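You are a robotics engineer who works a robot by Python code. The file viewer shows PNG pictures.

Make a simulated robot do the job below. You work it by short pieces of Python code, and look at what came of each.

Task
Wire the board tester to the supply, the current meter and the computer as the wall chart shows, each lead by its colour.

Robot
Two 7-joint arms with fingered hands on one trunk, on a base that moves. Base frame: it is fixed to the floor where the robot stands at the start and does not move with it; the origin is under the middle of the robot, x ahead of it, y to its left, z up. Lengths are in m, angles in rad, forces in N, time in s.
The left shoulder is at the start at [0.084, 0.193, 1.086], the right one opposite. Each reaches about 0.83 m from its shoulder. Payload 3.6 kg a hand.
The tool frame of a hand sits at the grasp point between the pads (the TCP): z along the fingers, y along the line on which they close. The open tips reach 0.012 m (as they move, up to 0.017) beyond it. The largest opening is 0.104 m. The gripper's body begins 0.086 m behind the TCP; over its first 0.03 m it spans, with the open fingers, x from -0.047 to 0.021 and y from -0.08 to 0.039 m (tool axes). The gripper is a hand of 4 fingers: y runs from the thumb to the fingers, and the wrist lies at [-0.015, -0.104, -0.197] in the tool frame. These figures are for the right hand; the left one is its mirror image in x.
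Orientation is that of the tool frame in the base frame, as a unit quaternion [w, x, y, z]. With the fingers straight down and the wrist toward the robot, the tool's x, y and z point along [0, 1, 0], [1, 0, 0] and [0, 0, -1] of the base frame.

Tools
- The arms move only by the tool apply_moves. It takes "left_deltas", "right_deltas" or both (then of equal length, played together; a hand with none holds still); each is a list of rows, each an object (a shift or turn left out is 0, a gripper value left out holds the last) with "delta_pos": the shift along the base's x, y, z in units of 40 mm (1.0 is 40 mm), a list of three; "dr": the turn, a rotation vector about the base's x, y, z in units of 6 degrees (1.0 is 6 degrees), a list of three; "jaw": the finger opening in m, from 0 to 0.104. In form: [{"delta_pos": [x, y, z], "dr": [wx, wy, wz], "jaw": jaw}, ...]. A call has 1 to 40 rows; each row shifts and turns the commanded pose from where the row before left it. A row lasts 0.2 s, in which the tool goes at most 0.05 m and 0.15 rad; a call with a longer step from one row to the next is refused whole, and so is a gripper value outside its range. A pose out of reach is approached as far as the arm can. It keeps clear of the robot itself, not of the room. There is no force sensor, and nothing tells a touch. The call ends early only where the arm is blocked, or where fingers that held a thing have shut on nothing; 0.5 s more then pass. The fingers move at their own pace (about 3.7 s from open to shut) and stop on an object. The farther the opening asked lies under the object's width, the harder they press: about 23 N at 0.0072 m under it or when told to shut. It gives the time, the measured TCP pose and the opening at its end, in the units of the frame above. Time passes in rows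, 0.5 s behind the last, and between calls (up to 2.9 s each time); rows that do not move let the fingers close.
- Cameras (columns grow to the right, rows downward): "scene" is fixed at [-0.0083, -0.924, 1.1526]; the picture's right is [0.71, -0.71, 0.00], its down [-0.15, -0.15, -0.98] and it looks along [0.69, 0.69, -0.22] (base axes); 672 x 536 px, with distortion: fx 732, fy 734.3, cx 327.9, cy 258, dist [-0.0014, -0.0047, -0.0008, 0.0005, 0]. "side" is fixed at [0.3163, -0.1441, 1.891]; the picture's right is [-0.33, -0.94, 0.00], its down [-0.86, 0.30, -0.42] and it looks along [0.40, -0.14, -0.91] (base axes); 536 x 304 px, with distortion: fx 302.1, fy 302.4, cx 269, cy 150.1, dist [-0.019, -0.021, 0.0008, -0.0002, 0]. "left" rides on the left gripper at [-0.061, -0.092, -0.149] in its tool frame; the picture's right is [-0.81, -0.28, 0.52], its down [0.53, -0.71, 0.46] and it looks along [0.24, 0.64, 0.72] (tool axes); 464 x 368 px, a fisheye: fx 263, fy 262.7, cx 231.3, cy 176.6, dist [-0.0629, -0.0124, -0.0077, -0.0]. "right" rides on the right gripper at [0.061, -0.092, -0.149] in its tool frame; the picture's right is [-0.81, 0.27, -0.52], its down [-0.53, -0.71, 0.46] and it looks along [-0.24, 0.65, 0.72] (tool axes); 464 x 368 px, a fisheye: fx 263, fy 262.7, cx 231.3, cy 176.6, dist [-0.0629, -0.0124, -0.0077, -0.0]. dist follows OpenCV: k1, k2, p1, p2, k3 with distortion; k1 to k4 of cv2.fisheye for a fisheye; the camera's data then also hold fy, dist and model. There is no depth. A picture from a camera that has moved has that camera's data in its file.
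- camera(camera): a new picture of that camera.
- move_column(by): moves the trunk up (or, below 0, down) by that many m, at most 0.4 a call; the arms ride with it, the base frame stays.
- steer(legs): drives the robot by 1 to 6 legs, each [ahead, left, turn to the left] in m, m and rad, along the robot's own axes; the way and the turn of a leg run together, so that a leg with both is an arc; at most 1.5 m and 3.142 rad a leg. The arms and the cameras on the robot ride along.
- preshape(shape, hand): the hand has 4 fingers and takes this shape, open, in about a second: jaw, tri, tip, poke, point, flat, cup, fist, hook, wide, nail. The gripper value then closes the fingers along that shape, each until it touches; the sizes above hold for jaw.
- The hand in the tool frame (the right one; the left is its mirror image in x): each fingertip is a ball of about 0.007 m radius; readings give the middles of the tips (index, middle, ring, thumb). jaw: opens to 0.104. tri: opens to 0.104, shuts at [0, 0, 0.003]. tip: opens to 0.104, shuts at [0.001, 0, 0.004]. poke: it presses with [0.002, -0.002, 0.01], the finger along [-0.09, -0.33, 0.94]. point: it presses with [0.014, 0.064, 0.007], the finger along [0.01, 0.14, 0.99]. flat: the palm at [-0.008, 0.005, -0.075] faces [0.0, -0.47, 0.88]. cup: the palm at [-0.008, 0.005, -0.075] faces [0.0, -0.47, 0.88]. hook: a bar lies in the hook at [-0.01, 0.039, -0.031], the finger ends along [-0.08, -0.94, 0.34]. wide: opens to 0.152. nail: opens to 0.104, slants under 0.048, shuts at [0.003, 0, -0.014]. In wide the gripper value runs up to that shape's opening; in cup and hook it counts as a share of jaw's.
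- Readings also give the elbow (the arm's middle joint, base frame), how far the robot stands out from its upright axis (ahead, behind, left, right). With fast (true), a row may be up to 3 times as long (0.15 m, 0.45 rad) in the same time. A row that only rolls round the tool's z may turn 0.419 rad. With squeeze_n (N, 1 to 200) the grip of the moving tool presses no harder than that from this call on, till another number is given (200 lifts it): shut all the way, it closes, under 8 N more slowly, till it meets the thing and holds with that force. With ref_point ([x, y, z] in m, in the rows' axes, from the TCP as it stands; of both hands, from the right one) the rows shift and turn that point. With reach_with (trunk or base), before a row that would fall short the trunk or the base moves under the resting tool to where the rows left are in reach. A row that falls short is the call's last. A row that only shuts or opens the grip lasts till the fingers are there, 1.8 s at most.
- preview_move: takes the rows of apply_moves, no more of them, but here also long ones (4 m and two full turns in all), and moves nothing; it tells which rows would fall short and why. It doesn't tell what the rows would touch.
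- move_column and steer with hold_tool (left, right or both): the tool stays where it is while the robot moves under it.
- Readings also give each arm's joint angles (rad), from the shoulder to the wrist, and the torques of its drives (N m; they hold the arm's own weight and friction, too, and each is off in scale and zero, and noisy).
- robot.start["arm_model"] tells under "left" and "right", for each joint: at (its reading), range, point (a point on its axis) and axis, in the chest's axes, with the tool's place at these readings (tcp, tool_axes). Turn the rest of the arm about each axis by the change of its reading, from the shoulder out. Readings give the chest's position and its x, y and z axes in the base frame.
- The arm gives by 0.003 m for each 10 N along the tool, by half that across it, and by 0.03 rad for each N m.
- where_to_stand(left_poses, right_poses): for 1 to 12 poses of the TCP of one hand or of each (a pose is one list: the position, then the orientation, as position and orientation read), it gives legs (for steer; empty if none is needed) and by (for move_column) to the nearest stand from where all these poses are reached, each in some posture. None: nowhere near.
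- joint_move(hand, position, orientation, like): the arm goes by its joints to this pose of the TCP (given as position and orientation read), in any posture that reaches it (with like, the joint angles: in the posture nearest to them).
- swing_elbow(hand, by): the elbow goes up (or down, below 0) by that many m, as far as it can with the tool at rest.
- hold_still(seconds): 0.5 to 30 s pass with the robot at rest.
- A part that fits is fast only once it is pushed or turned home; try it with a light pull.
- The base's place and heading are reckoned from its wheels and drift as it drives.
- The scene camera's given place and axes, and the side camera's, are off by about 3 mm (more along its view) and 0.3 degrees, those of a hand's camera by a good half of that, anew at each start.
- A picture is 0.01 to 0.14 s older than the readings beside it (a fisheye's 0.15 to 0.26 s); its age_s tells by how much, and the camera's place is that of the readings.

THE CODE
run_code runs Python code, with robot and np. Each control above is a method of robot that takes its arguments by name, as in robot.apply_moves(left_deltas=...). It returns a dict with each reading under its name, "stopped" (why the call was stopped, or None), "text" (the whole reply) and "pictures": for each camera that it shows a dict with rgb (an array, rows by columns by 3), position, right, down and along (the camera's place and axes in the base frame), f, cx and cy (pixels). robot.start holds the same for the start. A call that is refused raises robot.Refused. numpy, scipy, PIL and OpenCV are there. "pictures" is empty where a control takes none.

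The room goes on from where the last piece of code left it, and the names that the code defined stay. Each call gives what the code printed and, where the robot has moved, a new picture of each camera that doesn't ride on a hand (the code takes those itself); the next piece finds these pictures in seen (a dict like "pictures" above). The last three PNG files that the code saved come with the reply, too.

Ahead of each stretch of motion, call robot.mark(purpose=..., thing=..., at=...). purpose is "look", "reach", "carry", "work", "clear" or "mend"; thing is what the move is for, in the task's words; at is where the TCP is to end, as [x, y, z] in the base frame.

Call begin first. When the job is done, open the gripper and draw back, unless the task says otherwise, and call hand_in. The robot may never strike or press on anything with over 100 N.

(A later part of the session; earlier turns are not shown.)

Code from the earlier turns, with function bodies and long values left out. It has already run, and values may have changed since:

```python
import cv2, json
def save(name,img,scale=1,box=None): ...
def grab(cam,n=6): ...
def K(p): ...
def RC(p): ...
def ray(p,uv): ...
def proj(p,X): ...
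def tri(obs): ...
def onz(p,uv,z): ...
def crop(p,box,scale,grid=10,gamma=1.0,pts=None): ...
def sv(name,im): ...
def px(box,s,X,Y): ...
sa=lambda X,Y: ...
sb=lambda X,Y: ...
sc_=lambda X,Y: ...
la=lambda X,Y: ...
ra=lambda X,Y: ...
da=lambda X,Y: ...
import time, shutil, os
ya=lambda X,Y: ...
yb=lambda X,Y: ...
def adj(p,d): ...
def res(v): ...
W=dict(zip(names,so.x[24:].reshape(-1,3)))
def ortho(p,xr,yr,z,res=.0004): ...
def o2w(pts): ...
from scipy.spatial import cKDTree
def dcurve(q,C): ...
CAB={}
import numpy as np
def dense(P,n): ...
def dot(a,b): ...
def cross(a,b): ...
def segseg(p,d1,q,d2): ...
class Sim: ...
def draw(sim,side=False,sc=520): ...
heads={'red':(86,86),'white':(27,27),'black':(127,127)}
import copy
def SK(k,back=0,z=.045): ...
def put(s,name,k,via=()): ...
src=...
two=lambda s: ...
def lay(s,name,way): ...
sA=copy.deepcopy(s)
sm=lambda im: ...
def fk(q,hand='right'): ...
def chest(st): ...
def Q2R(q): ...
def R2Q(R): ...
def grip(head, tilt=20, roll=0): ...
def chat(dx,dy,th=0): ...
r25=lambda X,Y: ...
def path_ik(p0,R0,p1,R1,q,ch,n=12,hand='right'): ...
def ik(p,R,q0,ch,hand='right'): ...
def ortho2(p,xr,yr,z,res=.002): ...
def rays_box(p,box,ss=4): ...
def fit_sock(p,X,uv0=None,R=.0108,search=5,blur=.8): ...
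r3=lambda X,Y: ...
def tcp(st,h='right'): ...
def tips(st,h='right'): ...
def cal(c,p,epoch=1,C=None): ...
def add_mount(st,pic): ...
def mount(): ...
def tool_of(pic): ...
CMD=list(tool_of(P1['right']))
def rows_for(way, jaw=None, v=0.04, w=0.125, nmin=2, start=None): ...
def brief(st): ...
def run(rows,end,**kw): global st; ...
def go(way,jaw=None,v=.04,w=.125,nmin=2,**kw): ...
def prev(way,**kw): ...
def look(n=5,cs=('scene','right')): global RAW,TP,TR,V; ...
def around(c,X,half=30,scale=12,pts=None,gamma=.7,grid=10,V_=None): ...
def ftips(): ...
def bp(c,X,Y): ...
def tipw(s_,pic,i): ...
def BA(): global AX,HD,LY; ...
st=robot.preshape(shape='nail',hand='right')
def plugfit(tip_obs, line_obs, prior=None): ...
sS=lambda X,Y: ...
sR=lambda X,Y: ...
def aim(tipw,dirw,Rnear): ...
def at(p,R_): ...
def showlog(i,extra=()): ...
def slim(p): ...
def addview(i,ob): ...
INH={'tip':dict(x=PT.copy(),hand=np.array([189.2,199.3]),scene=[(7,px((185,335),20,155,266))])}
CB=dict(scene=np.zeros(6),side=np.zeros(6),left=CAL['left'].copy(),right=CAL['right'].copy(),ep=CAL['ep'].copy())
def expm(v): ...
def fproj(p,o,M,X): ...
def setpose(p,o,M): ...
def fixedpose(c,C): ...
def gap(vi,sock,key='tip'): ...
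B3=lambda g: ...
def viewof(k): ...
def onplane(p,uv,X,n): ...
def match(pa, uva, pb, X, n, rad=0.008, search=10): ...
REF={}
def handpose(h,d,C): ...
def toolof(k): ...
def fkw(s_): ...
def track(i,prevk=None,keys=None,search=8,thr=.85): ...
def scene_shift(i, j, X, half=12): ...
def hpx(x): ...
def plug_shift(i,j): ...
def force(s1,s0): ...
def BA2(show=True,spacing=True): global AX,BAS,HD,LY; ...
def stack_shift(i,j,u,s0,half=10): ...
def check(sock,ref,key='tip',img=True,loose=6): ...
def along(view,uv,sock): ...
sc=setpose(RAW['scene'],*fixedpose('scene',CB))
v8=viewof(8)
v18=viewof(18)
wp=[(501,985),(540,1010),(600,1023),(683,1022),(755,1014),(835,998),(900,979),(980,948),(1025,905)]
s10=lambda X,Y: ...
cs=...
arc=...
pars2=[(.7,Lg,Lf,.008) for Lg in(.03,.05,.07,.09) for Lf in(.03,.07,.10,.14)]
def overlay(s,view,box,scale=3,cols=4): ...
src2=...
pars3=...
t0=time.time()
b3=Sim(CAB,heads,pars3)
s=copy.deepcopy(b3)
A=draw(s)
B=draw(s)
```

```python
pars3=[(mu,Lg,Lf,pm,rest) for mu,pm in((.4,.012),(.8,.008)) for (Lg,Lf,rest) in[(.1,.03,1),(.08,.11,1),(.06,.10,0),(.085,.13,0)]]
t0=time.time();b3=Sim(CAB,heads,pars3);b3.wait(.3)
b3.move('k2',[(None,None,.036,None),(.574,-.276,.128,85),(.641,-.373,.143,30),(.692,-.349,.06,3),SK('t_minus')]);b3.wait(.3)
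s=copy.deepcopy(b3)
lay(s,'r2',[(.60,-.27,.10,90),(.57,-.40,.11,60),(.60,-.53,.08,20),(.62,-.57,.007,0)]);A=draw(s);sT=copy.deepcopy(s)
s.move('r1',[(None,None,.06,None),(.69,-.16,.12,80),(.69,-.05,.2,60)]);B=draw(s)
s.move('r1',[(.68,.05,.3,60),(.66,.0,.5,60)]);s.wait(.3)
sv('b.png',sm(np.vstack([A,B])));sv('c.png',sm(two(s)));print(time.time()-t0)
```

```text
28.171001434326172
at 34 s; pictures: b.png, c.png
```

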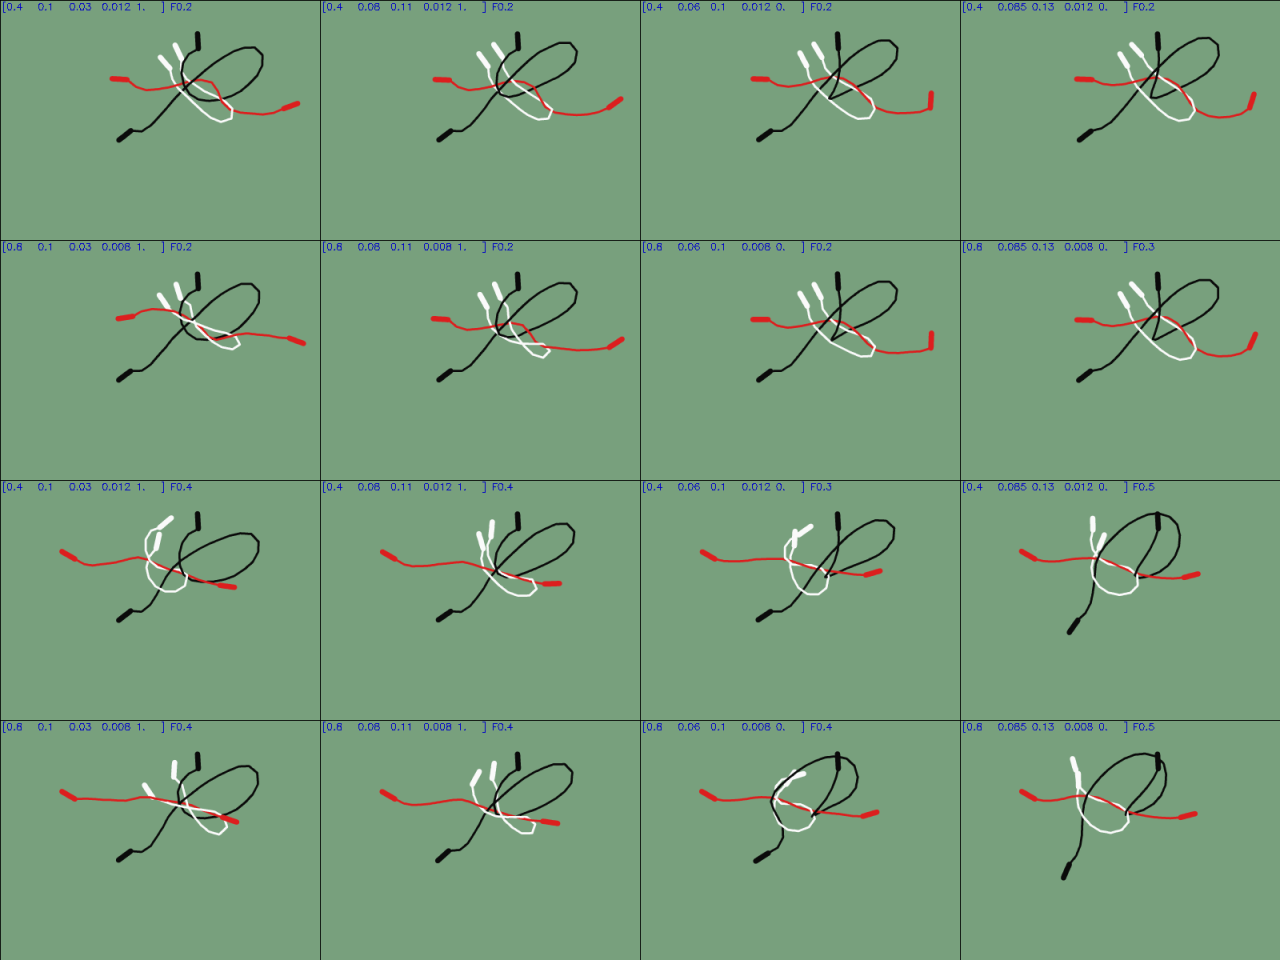

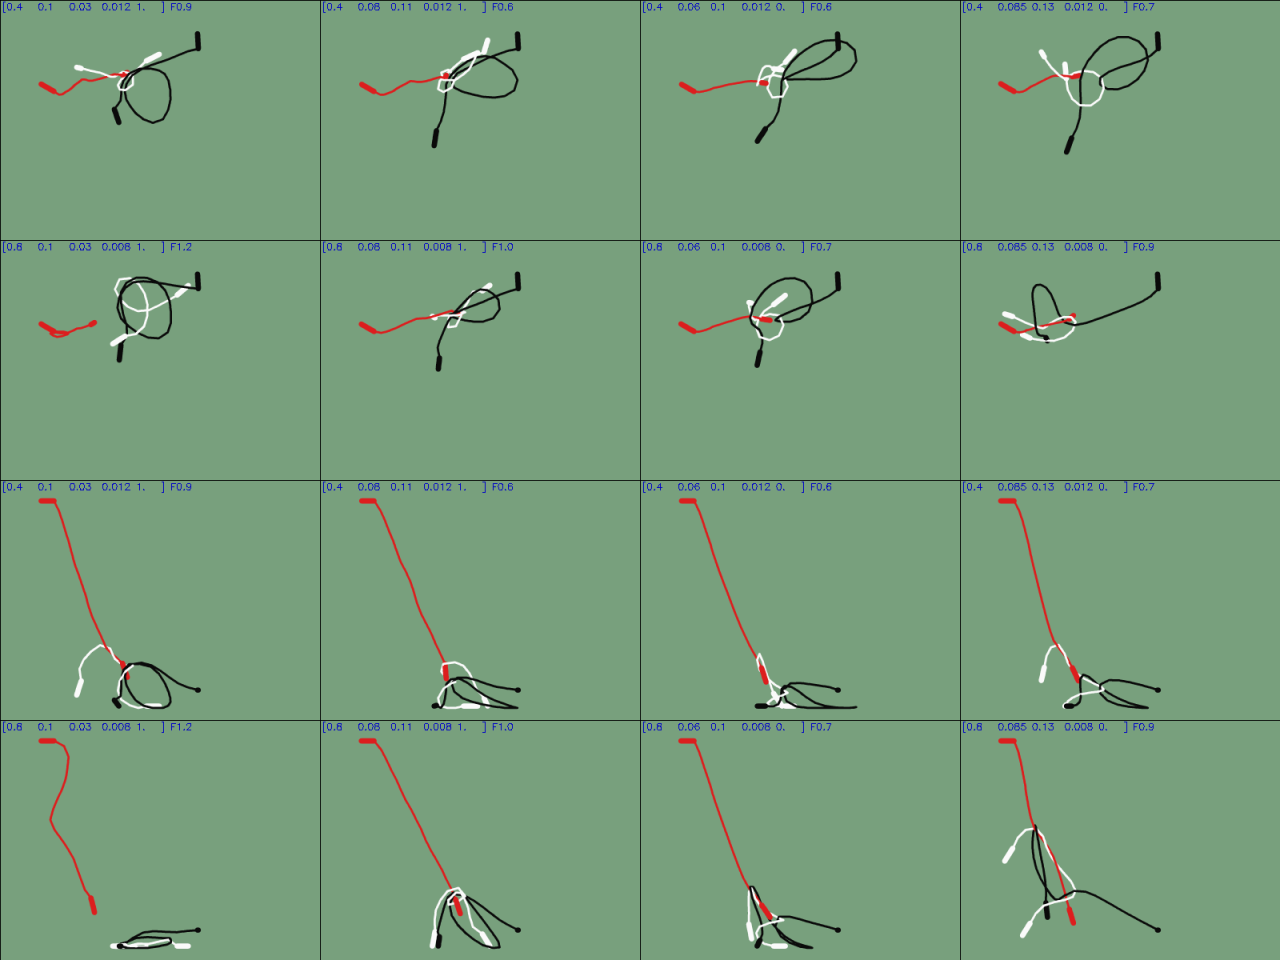

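```python
t0=time.time();outs=[]
for h in(.02,.06):
    s=copy.deepcopy(b3)
    s.move('w1',[(None,None,.02,None),(.73,-.17,h,50),(.70,-.08,h,70),(.62,-.07,h+.02,80)]);A=draw(s)
    s.move('w1',[(.53,-.12,.12,90),(.46,-.22,.10,90),(.46,-.22,.007,90)]);s.wait(.1);s.free('w1');s.wait(.2);outs.append((s,np.vstack([A,draw(s)])))
sv('a.png',sm(outs[0][1]));sv('b.png',sm(outs[1][1]));print(time.time()-t0)
```

```text
30.240259408950806
at 34 s; pictures: a.png, b.png
```

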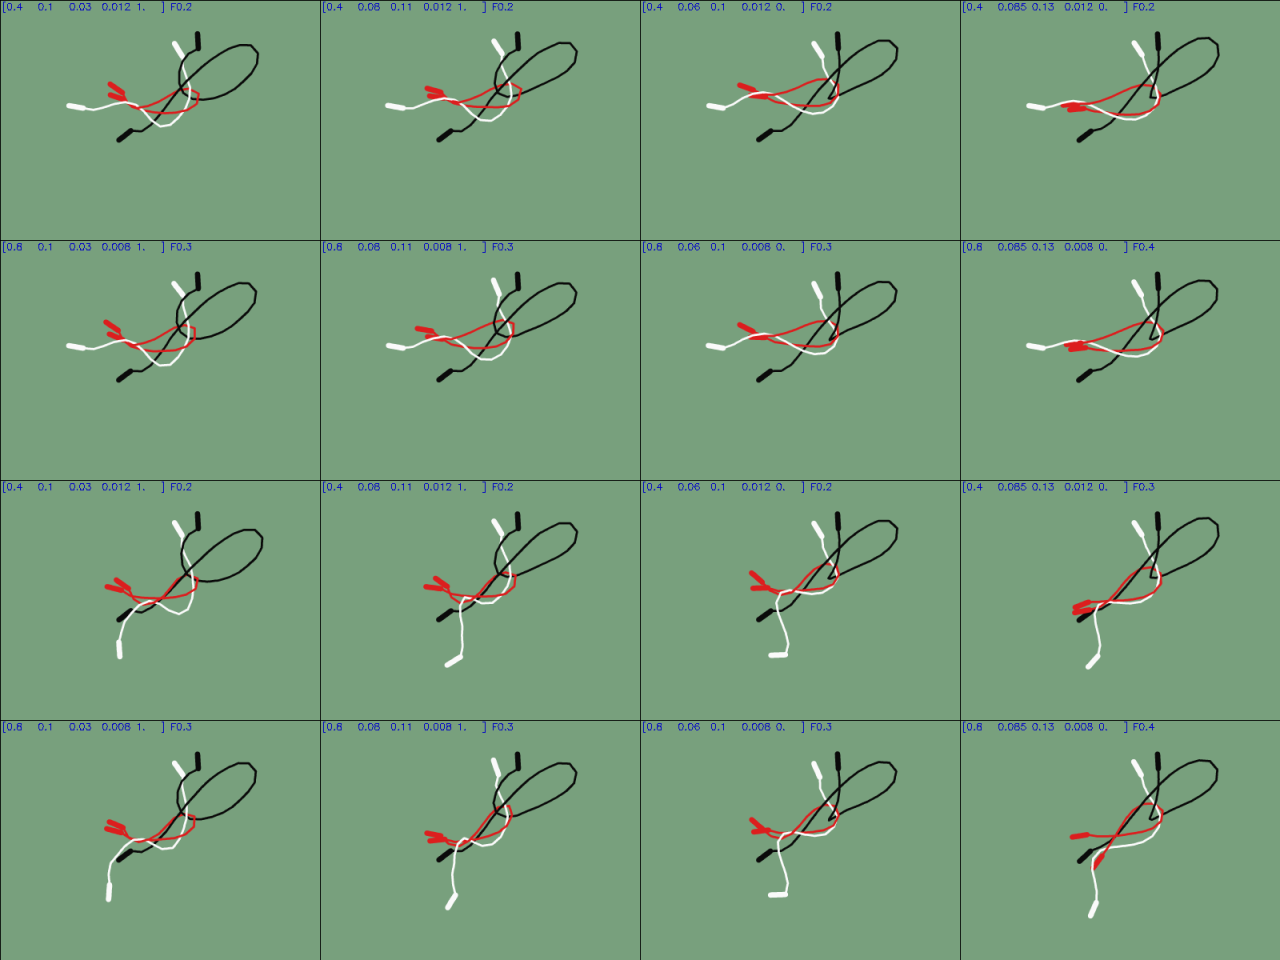

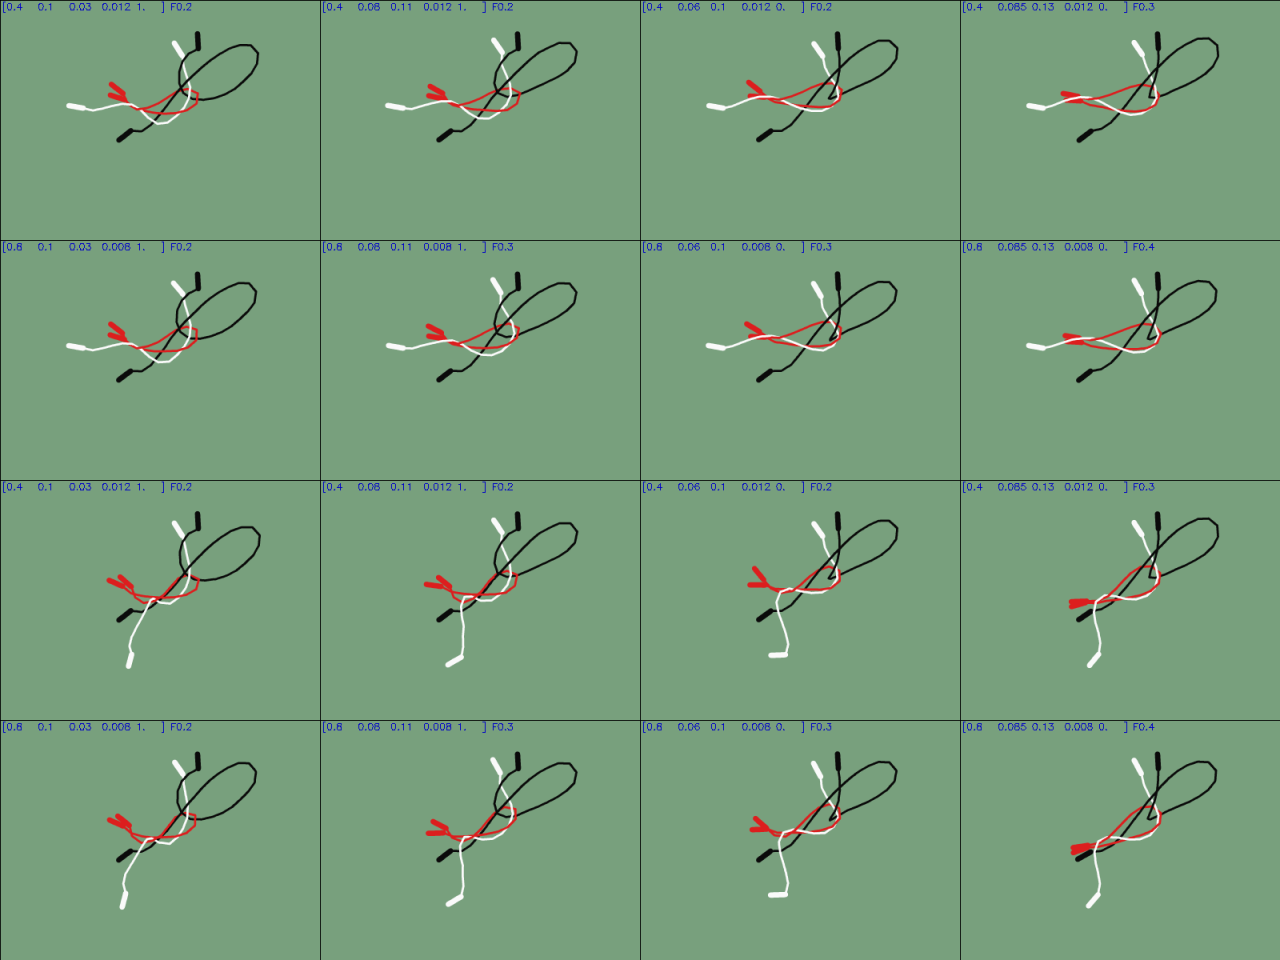

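```python
t0=time.time();s=copy.deepcopy(b3)
lay(s,'r1',[(.69,-.28,.12,70),(.70,-.37,.11,40),(.705,-.415,.007,20)]);A=draw(s);sT1=copy.deepcopy(s)
lay(s,'w1',[(.64,-.25,.13,40),(.52,-.25,.12,70),(.48,-.25,.007,80)]);B=draw(s);sW=copy.deepcopy(s)
lay(s,'r1',[(.70,-.37,.11,40),(.69,-.28,.12,70),(.705,-.18,.007,86)]);sR1=copy.deepcopy(s)
s.move('r2',[(None,None,.05,None),(.61,-.3,.18,None),(.62,-.48,.2,None),(.62,-.55,.3,None)]);C=draw(s);s.move('r2',[(.64,-.48,.55,None)]);s.wait(.3)
sv('a.png',sm(np.vstack([A,B])));sv('b.png',sm(np.vstack([C,two(s)])));print(time.time()-t0);sO=s
```

```text
33.034884452819824
at 34 s; pictures: a.png, b.png
```

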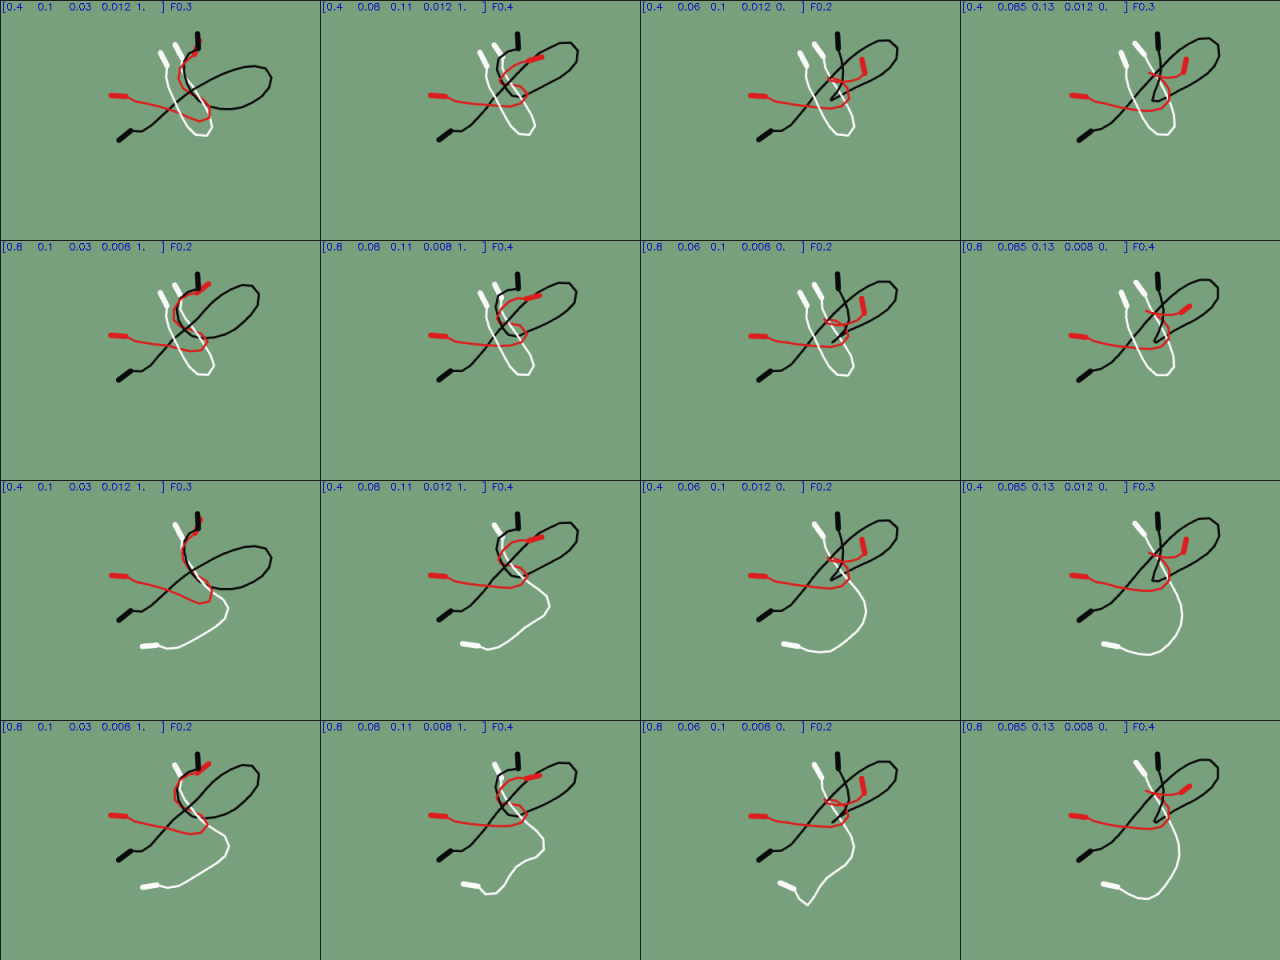

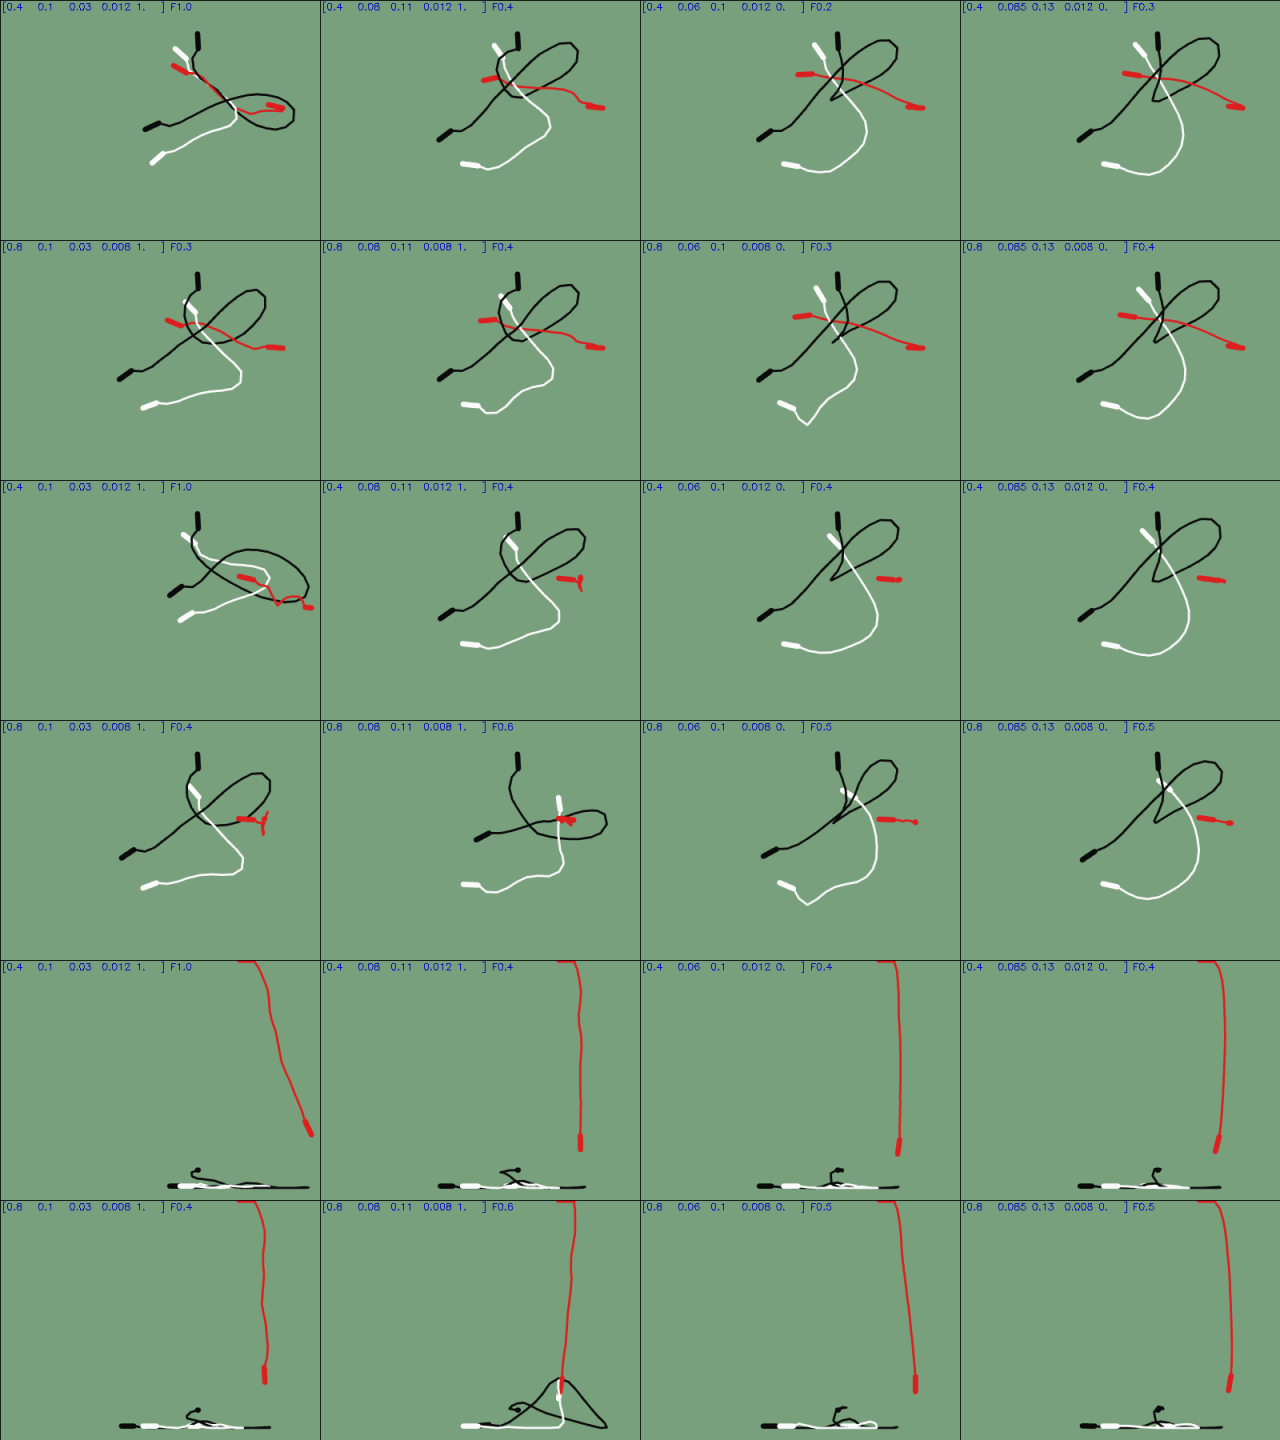

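```python
t0=time.time();s=copy.deepcopy(sW)
lay(s,'r2',[(.60,-.30,.19,60),(.59,-.47,.17,20),(.60,-.57,.007,0)])
s.move('r1',[(None,None,.05,None),(.70,-.36,.11,20),(.69,-.2,.15,20),(.67,-.05,.22,20),(.66,-.03,.3,20),(.66,-.1,.53,20)]);s.wait(.3);o1=s
s=copy.deepcopy(sW)
s.move('r1',[(None,None,.05,None),(.70,-.36,.11,20),(.70,-.22,.1,10),SK('m_in',.04,.06),SK('m_in')]);A=draw(s)
s.move('w1',[(None,None,.05,None),(.48,-.38,.2,None),(.47,-.42,.32,None),(.55,-.4,.53,None)]);s.wait(.3);o2=s
sv('a.png',sm(two(o1)));sv('b.png',sm(np.vstack([A,two(o2)])));print(time.time()-t0)
```

```text
46.27023935317993
at 34 s; pictures: a.png, b.png
```

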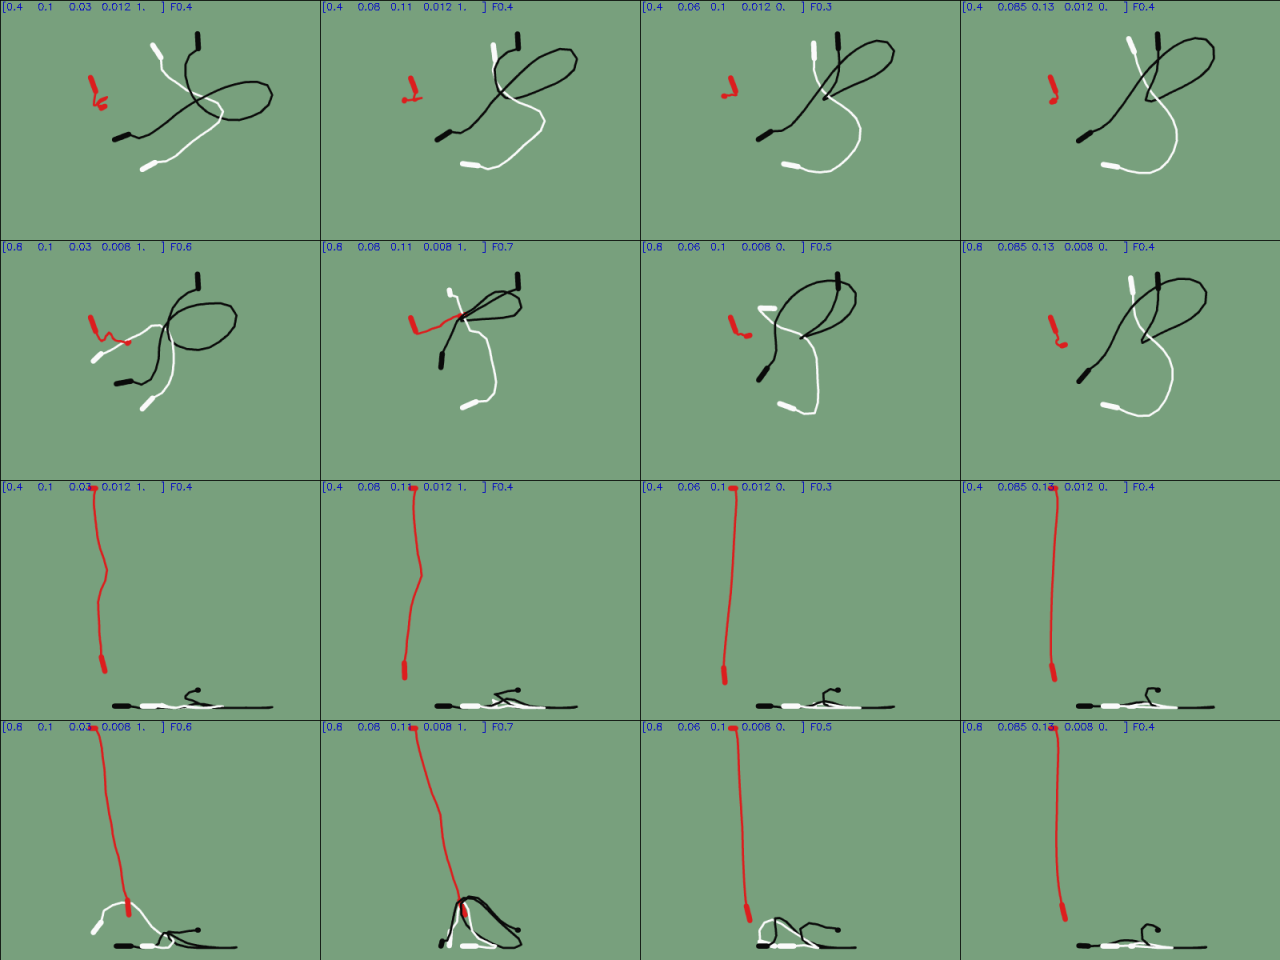

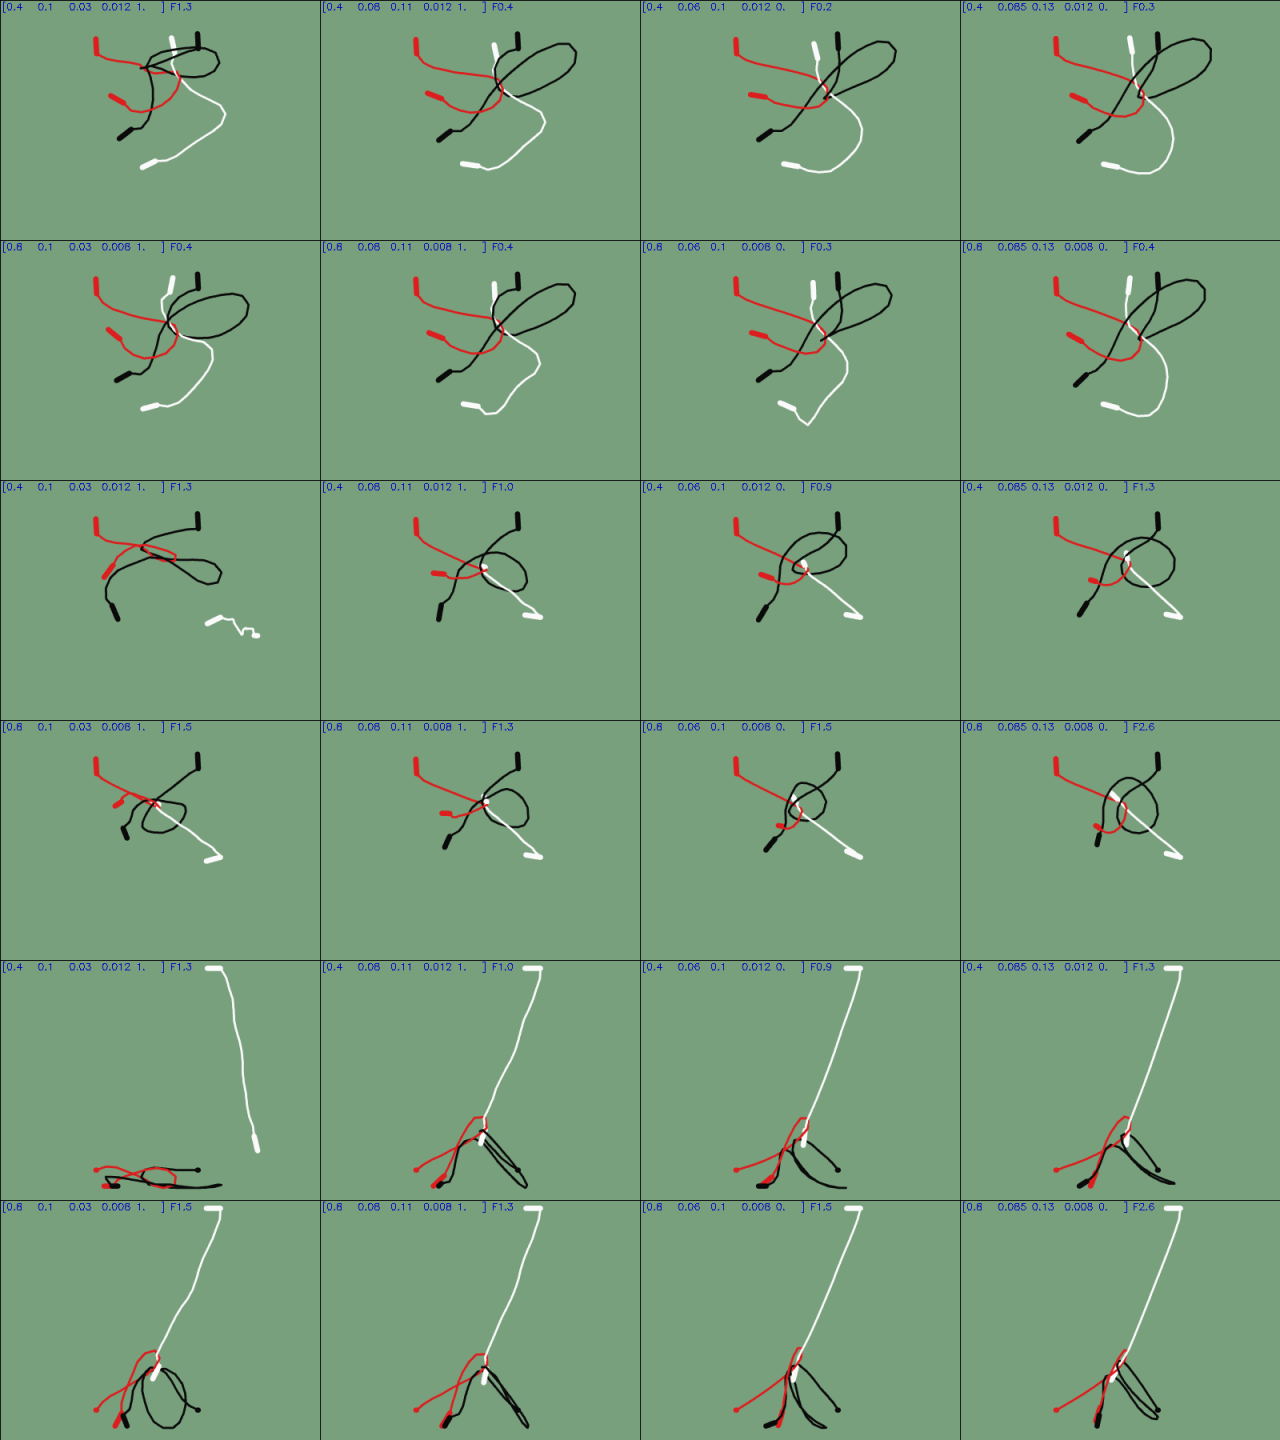

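```python
import inspect
print(CMD[0], TP)
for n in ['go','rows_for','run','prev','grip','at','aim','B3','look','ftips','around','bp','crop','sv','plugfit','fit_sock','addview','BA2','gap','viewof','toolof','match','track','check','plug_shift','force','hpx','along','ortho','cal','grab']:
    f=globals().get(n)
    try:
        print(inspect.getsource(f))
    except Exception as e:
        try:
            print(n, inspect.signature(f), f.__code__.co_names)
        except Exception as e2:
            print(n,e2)
```

```text
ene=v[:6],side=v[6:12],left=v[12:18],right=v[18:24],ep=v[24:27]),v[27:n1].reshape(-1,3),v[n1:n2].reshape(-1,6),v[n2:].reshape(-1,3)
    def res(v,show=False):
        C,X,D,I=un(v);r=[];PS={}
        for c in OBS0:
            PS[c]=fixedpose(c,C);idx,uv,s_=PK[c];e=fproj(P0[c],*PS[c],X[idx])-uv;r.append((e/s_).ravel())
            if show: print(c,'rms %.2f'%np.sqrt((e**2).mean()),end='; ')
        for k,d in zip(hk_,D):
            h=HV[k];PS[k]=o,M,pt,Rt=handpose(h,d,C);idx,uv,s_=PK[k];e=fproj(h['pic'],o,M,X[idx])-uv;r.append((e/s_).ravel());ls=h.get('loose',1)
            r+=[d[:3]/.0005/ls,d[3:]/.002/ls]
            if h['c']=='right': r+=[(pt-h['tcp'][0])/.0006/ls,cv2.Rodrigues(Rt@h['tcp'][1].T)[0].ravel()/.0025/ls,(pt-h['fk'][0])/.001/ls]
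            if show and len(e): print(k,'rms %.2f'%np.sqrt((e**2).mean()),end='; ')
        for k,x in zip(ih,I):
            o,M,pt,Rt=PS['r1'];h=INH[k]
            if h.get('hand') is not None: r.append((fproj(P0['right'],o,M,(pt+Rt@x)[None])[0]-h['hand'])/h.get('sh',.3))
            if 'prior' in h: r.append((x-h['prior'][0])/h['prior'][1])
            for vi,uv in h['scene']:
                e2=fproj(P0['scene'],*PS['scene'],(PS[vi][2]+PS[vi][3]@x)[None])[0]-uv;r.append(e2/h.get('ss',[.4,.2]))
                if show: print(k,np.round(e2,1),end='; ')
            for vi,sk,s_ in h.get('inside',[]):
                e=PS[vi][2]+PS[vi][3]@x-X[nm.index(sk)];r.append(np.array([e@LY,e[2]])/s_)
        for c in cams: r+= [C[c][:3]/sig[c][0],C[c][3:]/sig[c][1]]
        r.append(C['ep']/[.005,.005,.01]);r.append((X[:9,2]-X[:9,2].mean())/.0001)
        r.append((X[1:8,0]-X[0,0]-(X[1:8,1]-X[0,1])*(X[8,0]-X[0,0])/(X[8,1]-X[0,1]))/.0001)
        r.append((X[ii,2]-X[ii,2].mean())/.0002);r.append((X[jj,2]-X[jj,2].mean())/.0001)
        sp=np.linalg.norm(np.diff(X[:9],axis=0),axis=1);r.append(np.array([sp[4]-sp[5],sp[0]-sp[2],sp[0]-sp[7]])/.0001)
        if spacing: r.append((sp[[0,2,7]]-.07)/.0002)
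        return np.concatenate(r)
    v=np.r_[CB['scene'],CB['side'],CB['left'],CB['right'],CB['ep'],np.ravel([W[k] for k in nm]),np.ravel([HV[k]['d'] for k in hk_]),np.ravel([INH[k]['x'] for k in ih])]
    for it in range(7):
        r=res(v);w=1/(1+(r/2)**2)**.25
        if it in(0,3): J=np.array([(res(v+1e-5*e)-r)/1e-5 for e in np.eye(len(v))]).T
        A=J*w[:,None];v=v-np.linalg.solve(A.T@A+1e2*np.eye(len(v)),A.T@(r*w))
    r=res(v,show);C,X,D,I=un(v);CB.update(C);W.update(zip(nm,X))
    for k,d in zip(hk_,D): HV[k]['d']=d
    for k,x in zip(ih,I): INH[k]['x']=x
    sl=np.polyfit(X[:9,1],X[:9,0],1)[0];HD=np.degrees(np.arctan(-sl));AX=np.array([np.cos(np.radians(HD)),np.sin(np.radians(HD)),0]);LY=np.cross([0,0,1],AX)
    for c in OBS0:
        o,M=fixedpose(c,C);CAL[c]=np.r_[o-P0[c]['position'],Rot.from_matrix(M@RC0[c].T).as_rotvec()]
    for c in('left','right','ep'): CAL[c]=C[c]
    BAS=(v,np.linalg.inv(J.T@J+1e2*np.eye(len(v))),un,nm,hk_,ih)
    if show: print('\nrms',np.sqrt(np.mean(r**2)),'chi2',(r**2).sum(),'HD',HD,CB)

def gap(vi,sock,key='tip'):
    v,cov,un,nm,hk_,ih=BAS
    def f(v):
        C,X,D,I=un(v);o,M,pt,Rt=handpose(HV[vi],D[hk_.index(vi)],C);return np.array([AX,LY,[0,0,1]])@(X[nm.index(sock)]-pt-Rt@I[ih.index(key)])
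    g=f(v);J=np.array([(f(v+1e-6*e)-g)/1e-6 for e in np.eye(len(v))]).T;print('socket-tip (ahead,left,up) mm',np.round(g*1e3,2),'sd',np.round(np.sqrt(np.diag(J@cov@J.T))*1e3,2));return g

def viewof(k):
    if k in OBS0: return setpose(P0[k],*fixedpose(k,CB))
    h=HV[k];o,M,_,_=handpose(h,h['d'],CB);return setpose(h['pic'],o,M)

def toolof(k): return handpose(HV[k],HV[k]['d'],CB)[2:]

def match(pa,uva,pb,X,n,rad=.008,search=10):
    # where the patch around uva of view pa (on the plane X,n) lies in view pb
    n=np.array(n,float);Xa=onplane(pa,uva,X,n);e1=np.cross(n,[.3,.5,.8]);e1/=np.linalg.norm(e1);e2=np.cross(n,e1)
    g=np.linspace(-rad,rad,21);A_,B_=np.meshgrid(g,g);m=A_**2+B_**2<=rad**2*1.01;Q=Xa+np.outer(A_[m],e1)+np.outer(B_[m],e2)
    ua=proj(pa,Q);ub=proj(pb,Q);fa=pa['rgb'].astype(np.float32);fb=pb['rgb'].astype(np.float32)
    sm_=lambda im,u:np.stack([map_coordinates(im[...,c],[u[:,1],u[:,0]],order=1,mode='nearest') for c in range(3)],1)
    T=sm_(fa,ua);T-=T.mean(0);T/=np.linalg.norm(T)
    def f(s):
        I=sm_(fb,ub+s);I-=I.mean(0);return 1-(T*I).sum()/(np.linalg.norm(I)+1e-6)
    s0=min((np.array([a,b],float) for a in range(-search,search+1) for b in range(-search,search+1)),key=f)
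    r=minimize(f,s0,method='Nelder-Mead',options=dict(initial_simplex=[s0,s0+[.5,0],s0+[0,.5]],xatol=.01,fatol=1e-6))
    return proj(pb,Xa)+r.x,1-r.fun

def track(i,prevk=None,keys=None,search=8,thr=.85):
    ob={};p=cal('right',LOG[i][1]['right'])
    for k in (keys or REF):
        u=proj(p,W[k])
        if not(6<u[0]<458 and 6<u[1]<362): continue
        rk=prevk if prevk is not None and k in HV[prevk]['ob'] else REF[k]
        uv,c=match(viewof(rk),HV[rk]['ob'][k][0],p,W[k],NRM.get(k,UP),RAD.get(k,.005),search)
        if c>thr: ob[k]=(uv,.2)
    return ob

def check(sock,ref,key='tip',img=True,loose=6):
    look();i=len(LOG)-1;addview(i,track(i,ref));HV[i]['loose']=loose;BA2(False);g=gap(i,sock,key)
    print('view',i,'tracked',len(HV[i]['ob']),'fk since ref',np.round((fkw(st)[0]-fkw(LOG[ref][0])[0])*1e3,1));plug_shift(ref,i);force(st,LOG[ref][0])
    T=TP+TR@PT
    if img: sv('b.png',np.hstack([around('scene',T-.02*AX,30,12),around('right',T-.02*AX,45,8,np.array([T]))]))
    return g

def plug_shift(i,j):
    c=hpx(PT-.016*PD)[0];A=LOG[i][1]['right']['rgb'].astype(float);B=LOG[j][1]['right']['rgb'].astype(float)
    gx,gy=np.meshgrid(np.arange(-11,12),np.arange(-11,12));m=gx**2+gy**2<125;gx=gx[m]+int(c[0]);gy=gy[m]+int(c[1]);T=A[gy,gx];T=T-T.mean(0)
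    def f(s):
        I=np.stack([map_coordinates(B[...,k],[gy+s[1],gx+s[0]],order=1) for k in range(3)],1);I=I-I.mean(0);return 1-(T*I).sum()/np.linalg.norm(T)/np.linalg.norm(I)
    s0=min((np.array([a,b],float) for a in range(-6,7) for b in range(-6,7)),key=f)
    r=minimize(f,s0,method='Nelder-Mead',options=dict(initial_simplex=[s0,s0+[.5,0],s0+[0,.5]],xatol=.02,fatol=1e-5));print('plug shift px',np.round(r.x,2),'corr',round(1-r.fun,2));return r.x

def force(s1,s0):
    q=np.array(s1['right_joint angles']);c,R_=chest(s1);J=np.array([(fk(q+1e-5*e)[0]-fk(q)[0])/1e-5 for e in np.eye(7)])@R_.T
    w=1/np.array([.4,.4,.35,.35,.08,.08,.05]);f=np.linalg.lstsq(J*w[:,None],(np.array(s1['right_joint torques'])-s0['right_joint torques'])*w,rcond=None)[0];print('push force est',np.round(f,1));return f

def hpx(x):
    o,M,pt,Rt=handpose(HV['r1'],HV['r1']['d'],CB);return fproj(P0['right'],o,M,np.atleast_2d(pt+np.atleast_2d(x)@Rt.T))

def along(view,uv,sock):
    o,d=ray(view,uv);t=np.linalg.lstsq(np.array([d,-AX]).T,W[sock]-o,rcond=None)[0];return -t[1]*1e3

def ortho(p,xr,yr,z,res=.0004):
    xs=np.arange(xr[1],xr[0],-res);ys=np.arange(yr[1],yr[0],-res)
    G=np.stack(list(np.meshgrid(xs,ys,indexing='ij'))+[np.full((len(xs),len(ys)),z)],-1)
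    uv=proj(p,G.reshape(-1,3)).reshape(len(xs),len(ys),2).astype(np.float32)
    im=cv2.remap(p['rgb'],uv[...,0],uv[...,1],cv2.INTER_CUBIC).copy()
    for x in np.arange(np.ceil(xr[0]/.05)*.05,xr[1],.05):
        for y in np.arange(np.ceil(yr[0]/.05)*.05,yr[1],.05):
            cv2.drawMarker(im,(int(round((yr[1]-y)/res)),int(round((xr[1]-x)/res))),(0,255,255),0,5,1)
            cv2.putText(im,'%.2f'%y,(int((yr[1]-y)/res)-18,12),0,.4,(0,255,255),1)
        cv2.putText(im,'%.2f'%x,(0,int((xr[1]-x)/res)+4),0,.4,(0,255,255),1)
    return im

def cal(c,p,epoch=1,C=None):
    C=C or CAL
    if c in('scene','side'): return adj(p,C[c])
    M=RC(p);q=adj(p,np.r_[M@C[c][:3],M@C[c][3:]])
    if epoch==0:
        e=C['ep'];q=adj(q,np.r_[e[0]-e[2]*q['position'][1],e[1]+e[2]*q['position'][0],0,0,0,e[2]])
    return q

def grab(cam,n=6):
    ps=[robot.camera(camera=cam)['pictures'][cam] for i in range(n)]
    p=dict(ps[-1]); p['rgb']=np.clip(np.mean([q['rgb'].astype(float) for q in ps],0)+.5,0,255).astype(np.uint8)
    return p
at 34 s; pictures: none, as the robot has not moved
```

```python
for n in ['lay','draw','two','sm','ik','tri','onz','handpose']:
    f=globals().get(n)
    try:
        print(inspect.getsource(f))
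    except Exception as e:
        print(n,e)
print([m for m in dir(Sim) if not m.startswith('__')])
print({k:r3(v) for k,v in W.items()})
print(REF, INH)
```

```text
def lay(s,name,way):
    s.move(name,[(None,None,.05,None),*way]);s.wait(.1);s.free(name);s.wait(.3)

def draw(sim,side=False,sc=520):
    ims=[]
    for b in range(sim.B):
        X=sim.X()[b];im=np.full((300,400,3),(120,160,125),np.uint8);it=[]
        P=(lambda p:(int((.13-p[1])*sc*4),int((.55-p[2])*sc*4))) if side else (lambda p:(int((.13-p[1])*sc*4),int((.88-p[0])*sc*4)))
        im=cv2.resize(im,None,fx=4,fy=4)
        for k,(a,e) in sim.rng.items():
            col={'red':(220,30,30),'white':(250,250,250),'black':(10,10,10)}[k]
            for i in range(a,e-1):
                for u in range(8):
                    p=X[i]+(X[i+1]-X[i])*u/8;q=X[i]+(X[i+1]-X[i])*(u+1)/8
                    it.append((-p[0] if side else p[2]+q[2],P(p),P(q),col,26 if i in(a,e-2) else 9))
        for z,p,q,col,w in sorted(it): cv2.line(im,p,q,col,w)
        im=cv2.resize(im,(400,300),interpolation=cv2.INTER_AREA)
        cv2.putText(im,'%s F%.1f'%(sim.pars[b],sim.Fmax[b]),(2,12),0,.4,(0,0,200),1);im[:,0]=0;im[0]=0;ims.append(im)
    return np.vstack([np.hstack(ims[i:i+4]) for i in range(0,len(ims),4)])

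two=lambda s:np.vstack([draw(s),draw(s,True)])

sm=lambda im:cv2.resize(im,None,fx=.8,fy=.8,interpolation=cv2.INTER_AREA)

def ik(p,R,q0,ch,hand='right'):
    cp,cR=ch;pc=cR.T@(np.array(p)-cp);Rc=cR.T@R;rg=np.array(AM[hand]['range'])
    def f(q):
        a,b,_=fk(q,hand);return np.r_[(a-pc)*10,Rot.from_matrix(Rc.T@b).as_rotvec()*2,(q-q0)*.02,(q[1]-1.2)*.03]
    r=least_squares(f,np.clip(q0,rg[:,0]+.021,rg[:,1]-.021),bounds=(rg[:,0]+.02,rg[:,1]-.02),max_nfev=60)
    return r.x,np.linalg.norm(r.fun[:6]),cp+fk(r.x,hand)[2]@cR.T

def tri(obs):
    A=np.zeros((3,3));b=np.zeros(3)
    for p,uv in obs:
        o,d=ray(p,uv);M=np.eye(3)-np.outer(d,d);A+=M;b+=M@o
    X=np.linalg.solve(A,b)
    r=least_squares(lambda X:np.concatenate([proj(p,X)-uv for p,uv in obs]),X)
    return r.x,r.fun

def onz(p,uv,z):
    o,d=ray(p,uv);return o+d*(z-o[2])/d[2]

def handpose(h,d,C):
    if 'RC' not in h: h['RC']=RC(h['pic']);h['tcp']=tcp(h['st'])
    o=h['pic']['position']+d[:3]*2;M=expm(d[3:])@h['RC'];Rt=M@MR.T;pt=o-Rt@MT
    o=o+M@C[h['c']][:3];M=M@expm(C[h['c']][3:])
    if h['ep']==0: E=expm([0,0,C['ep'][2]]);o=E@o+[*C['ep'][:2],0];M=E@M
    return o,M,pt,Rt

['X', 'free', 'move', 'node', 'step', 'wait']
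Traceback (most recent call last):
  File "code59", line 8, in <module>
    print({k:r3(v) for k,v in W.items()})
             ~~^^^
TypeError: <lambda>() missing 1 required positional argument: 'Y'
at 34 s; pictures: none, as the robot has not moved
```

```python
print({k:np.round(v,4).tolist() for k,v in W.items()})
print(REF, INH)
S=grab('scene',4);D=grab('side',4);R_=grab('right',4)
sv('a.png',cv2.resize(S['rgb'],None,fx=2,fy=2,interpolation=cv2.INTER_CUBIC));sv('b.png',cv2.resize(D['rgb'],None,fx=2.5,fy=2.5,interpolation=cv2.INTER_CUBIC));sv('c.png',cv2.resize(R_['rgb'],None,fx=2.5,fy=2.5,interpolation=cv2.INTER_CUBIC))
print(st['text'])
```

```text
{'s_minus': [0.7775, 0.0791, 0.8459], 's_plus': [0.781, 0.0093, 0.8459], 'm_in': [0.7865, -0.1003, 0.846], 'm_out': [0.79, -0.1702, 0.846], 't_plus': [0.7956, -0.2828, 0.8459], 't_minus': [0.7987, -0.3447, 0.8459], 't_data': [0.8018, -0.4067, 0.8459], 'c_usb': [0.8075, -0.5194, 0.8459], 'c_aux': [0.8109, -0.5892, 0.8459], 'scr_s_fr': [0.7901, -0.0225, 0.9316], 'scr_m_fr': [0.7988, -0.197, 0.9165], 'scr_t_fl': [0.8022, -0.2525, 0.8967], 'scr_t_fr': [0.8114, -0.4364, 0.8966], 'scr_c_fl': [0.8137, -0.487, 0.8967], 'scr_c_fr': [0.8201, -0.6209, 0.8967], 'chip': [0.8472, -0.3326, 0.8988], 'b_s_r': [0.7871, -0.0277, 0.8017], 'b_m_r': [0.7939, -0.2036, 0.8024], 'b_m_l': [0.7868, -0.0674, 0.8026], 'b_t_l': [0.7961, -0.2467, 0.8032], 'b_t_r': [0.8055, -0.4436, 0.8029], 'b_c_l': [0.808, -0.4813, 0.803], 'k1_tip': [0.5355, -0.1395, 0.8068], 'k2_tip': [0.5028, -0.1644, 0.8069], 'r1_tip': [0.6913, -0.1236, 0.8069], 'r2_tip': [0.6533, -0.1201, 0.8069], 'k1_end': [0.5662, -0.1802, 0.8069], 'k2_end': [0.5334, -0.2051, 0.8068], 'r1_end': [0.6886, -0.1719, 0.8069], 'r2_end': [0.6499, -0.1692, 0.8069], 'y1_tip': [0.5166, -0.386, 0.8069],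 'y2_tip': [0.4786, -0.3922, 0.8068], 'y1_end': [0.5265, -0.436, 0.8069], 'y2_end': [0.488, -0.443, 0.8069], 'k2b_tip': [0.5023, -0.1649, 0.8069], 'k1b_tip': [0.5411, -0.1353, 0.8069], 'ring_l': [0.8276, -0.3041, 0.8972], 'ring_r': [0.8686, -0.3792, 0.8982], 'blk': [0.8426, -0.3638, 0.8976], 'brd_l': [0.8212, -0.2987, 0.8968], 'brd_r': [0.8267, -0.3887, 0.896], 'scr_t_br': [0.944, -0.4291, 0.8967], 'chip_f': [0.8346, -0.3179, 0.899], 'chip_r': [0.8365, -0.3478, 0.8987]}
{'ring_l': 8, 'ring_r': 8, 'blk': 8, 'brd_l': 8, 'brd_r': 8, 'scr_t_br': 8, 'chip_f': 8, 'chip_r': 8, 'scr_t_fl': 8, 'scr_t_fr': 8, 'scr_c_fl': 8} {'tip': {'x': array([ 0.0364, -0.0036, -0.0064]), 'hand': array([189.2, 199.3]), 'scene': [(7, array([192.275, 347.825]))]}, 'pip': {'x': array([-0.0166,  0.0488, -0.0444]), 'prior': (array([-0.0151,  0.0475, -0.0443]), 0.004), 'scene': [(9, array([449.2083, 314.4583])), (8, array([426.911 , 314.8328])), (10, array([451.7936, 316.1886])), (11, array([453.2625, 316.0476]))], 'ss': 0.2}, 'dip': {'x': array([-0.0156,  0.0325, -0.0243]), 'prior': (array([-0.0142,  0.0312, -0.0243]), 0.004), 'scene': [(9, array([440.2917, 325.7917])), (8, array([418.0672, 326.6207])), (10, array([442.8451, 327.5186])), (11, array([444.3764, 327.3481]))], 'ss': 0.2}, 'rpip': {'x': array([-0.0661,  0.043 , -0.0534]), 'prior': (array([-0.069 ,  0.0451, -0.0556]), 0.004), 'scene': [(9, array([420.375 , 320.7083])), (8, array([396.9143, 321.1555])), (10, array([423.059 , 322.4623])), (11, array([424.5465, 322.3489]))], 'ss': 0.2}, 'th1': {'x': array([ 0.0004, -0.0586,  0.0017]), 'prior': (array([-0.0001, -0.0581,  0.0016]), 0.0008), 'scene': [('r1', array([224.2, 170. ]))], 'ss': 0.5}, 'ix1': {'x': array([-0.0001,  0.0577,  0.0028]), 'prior': (array([-0.0004,  0.0578,  0.0034]), 0.0008),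 'scene': [('r1', array([289. , 162.2]))], 'ss': 0.7}, 'th0': {'x': array([-0.0003, -0.0577,  0.0019]), 'prior': (array([-0.0001, -0.0581,  0.0016]), 0.0008), 'scene': [('r0', array([121. , 201.8]))], 'ss': 0.7}}
t: 33.6
left_position: [0.6364, 0.196, 1.0781]
left_orientation: [0.0, 0.63, 0.777, 0.001]
left_grip_width: 0.1036
left_shape: jaw
left_fingertips: [[-0.0061, 0.058, 0.003], [0.0114, 0.059, 0.0039], [0.0284, 0.06, 0.0001], [-0.0001, -0.0595, 0.0023]]
left_joint angles: [2.178, 0.311, -0.967, 1.78, 1.018, -2.009, 1.159]
left_joint torques: [13.34, 0.87, 4.63, 0.56, -0.64, 0.36, 0.07]
left_elbow: [0.4425, 0.4115, 1.1131]
right_position: [0.7795, -0.3468, 0.8339]
right_orientation: [0.001, 0.997, -0.006, 0.078]
right_grip_width: 0.0041
right_shape: nail
right_fingertips: [[0.0025, 0.0086, -0.0134], [-0.0077, -0.002, -0.0586], [-0.0254, -0.0037, -0.0656], [0.0029, -0.0121, -0.0148]]
right_joint angles: [1.45, 0.932, -0.592, 1.285, 0.387, -1.815, 1.775]
right_joint torques: [13.94, 6.5, 8.11, 3.14, -0.9, -0.64, 0.03]
right_elbow: [0.4551, -0.3015, 0.9758]
right joints allow a turn about the tool's z of: [0.873, -2.793]
trunk travel left (down, up): [-0.317, 0.219]
robot x, y, heading: [0.117, 0.0705, 0.206]
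stands out: [0.636, 0.281, 0.334, 0.596]
chest position: [0.1853, 0.0858, 1.0984]
chest axes: [[0.8172, 0.1717, -0.5502], [-0.2057, 0.9786, 0.0], [0.5384, 0.1132, 0.835]]
at 34 s; pictures: a.png, b.png, c.png
```

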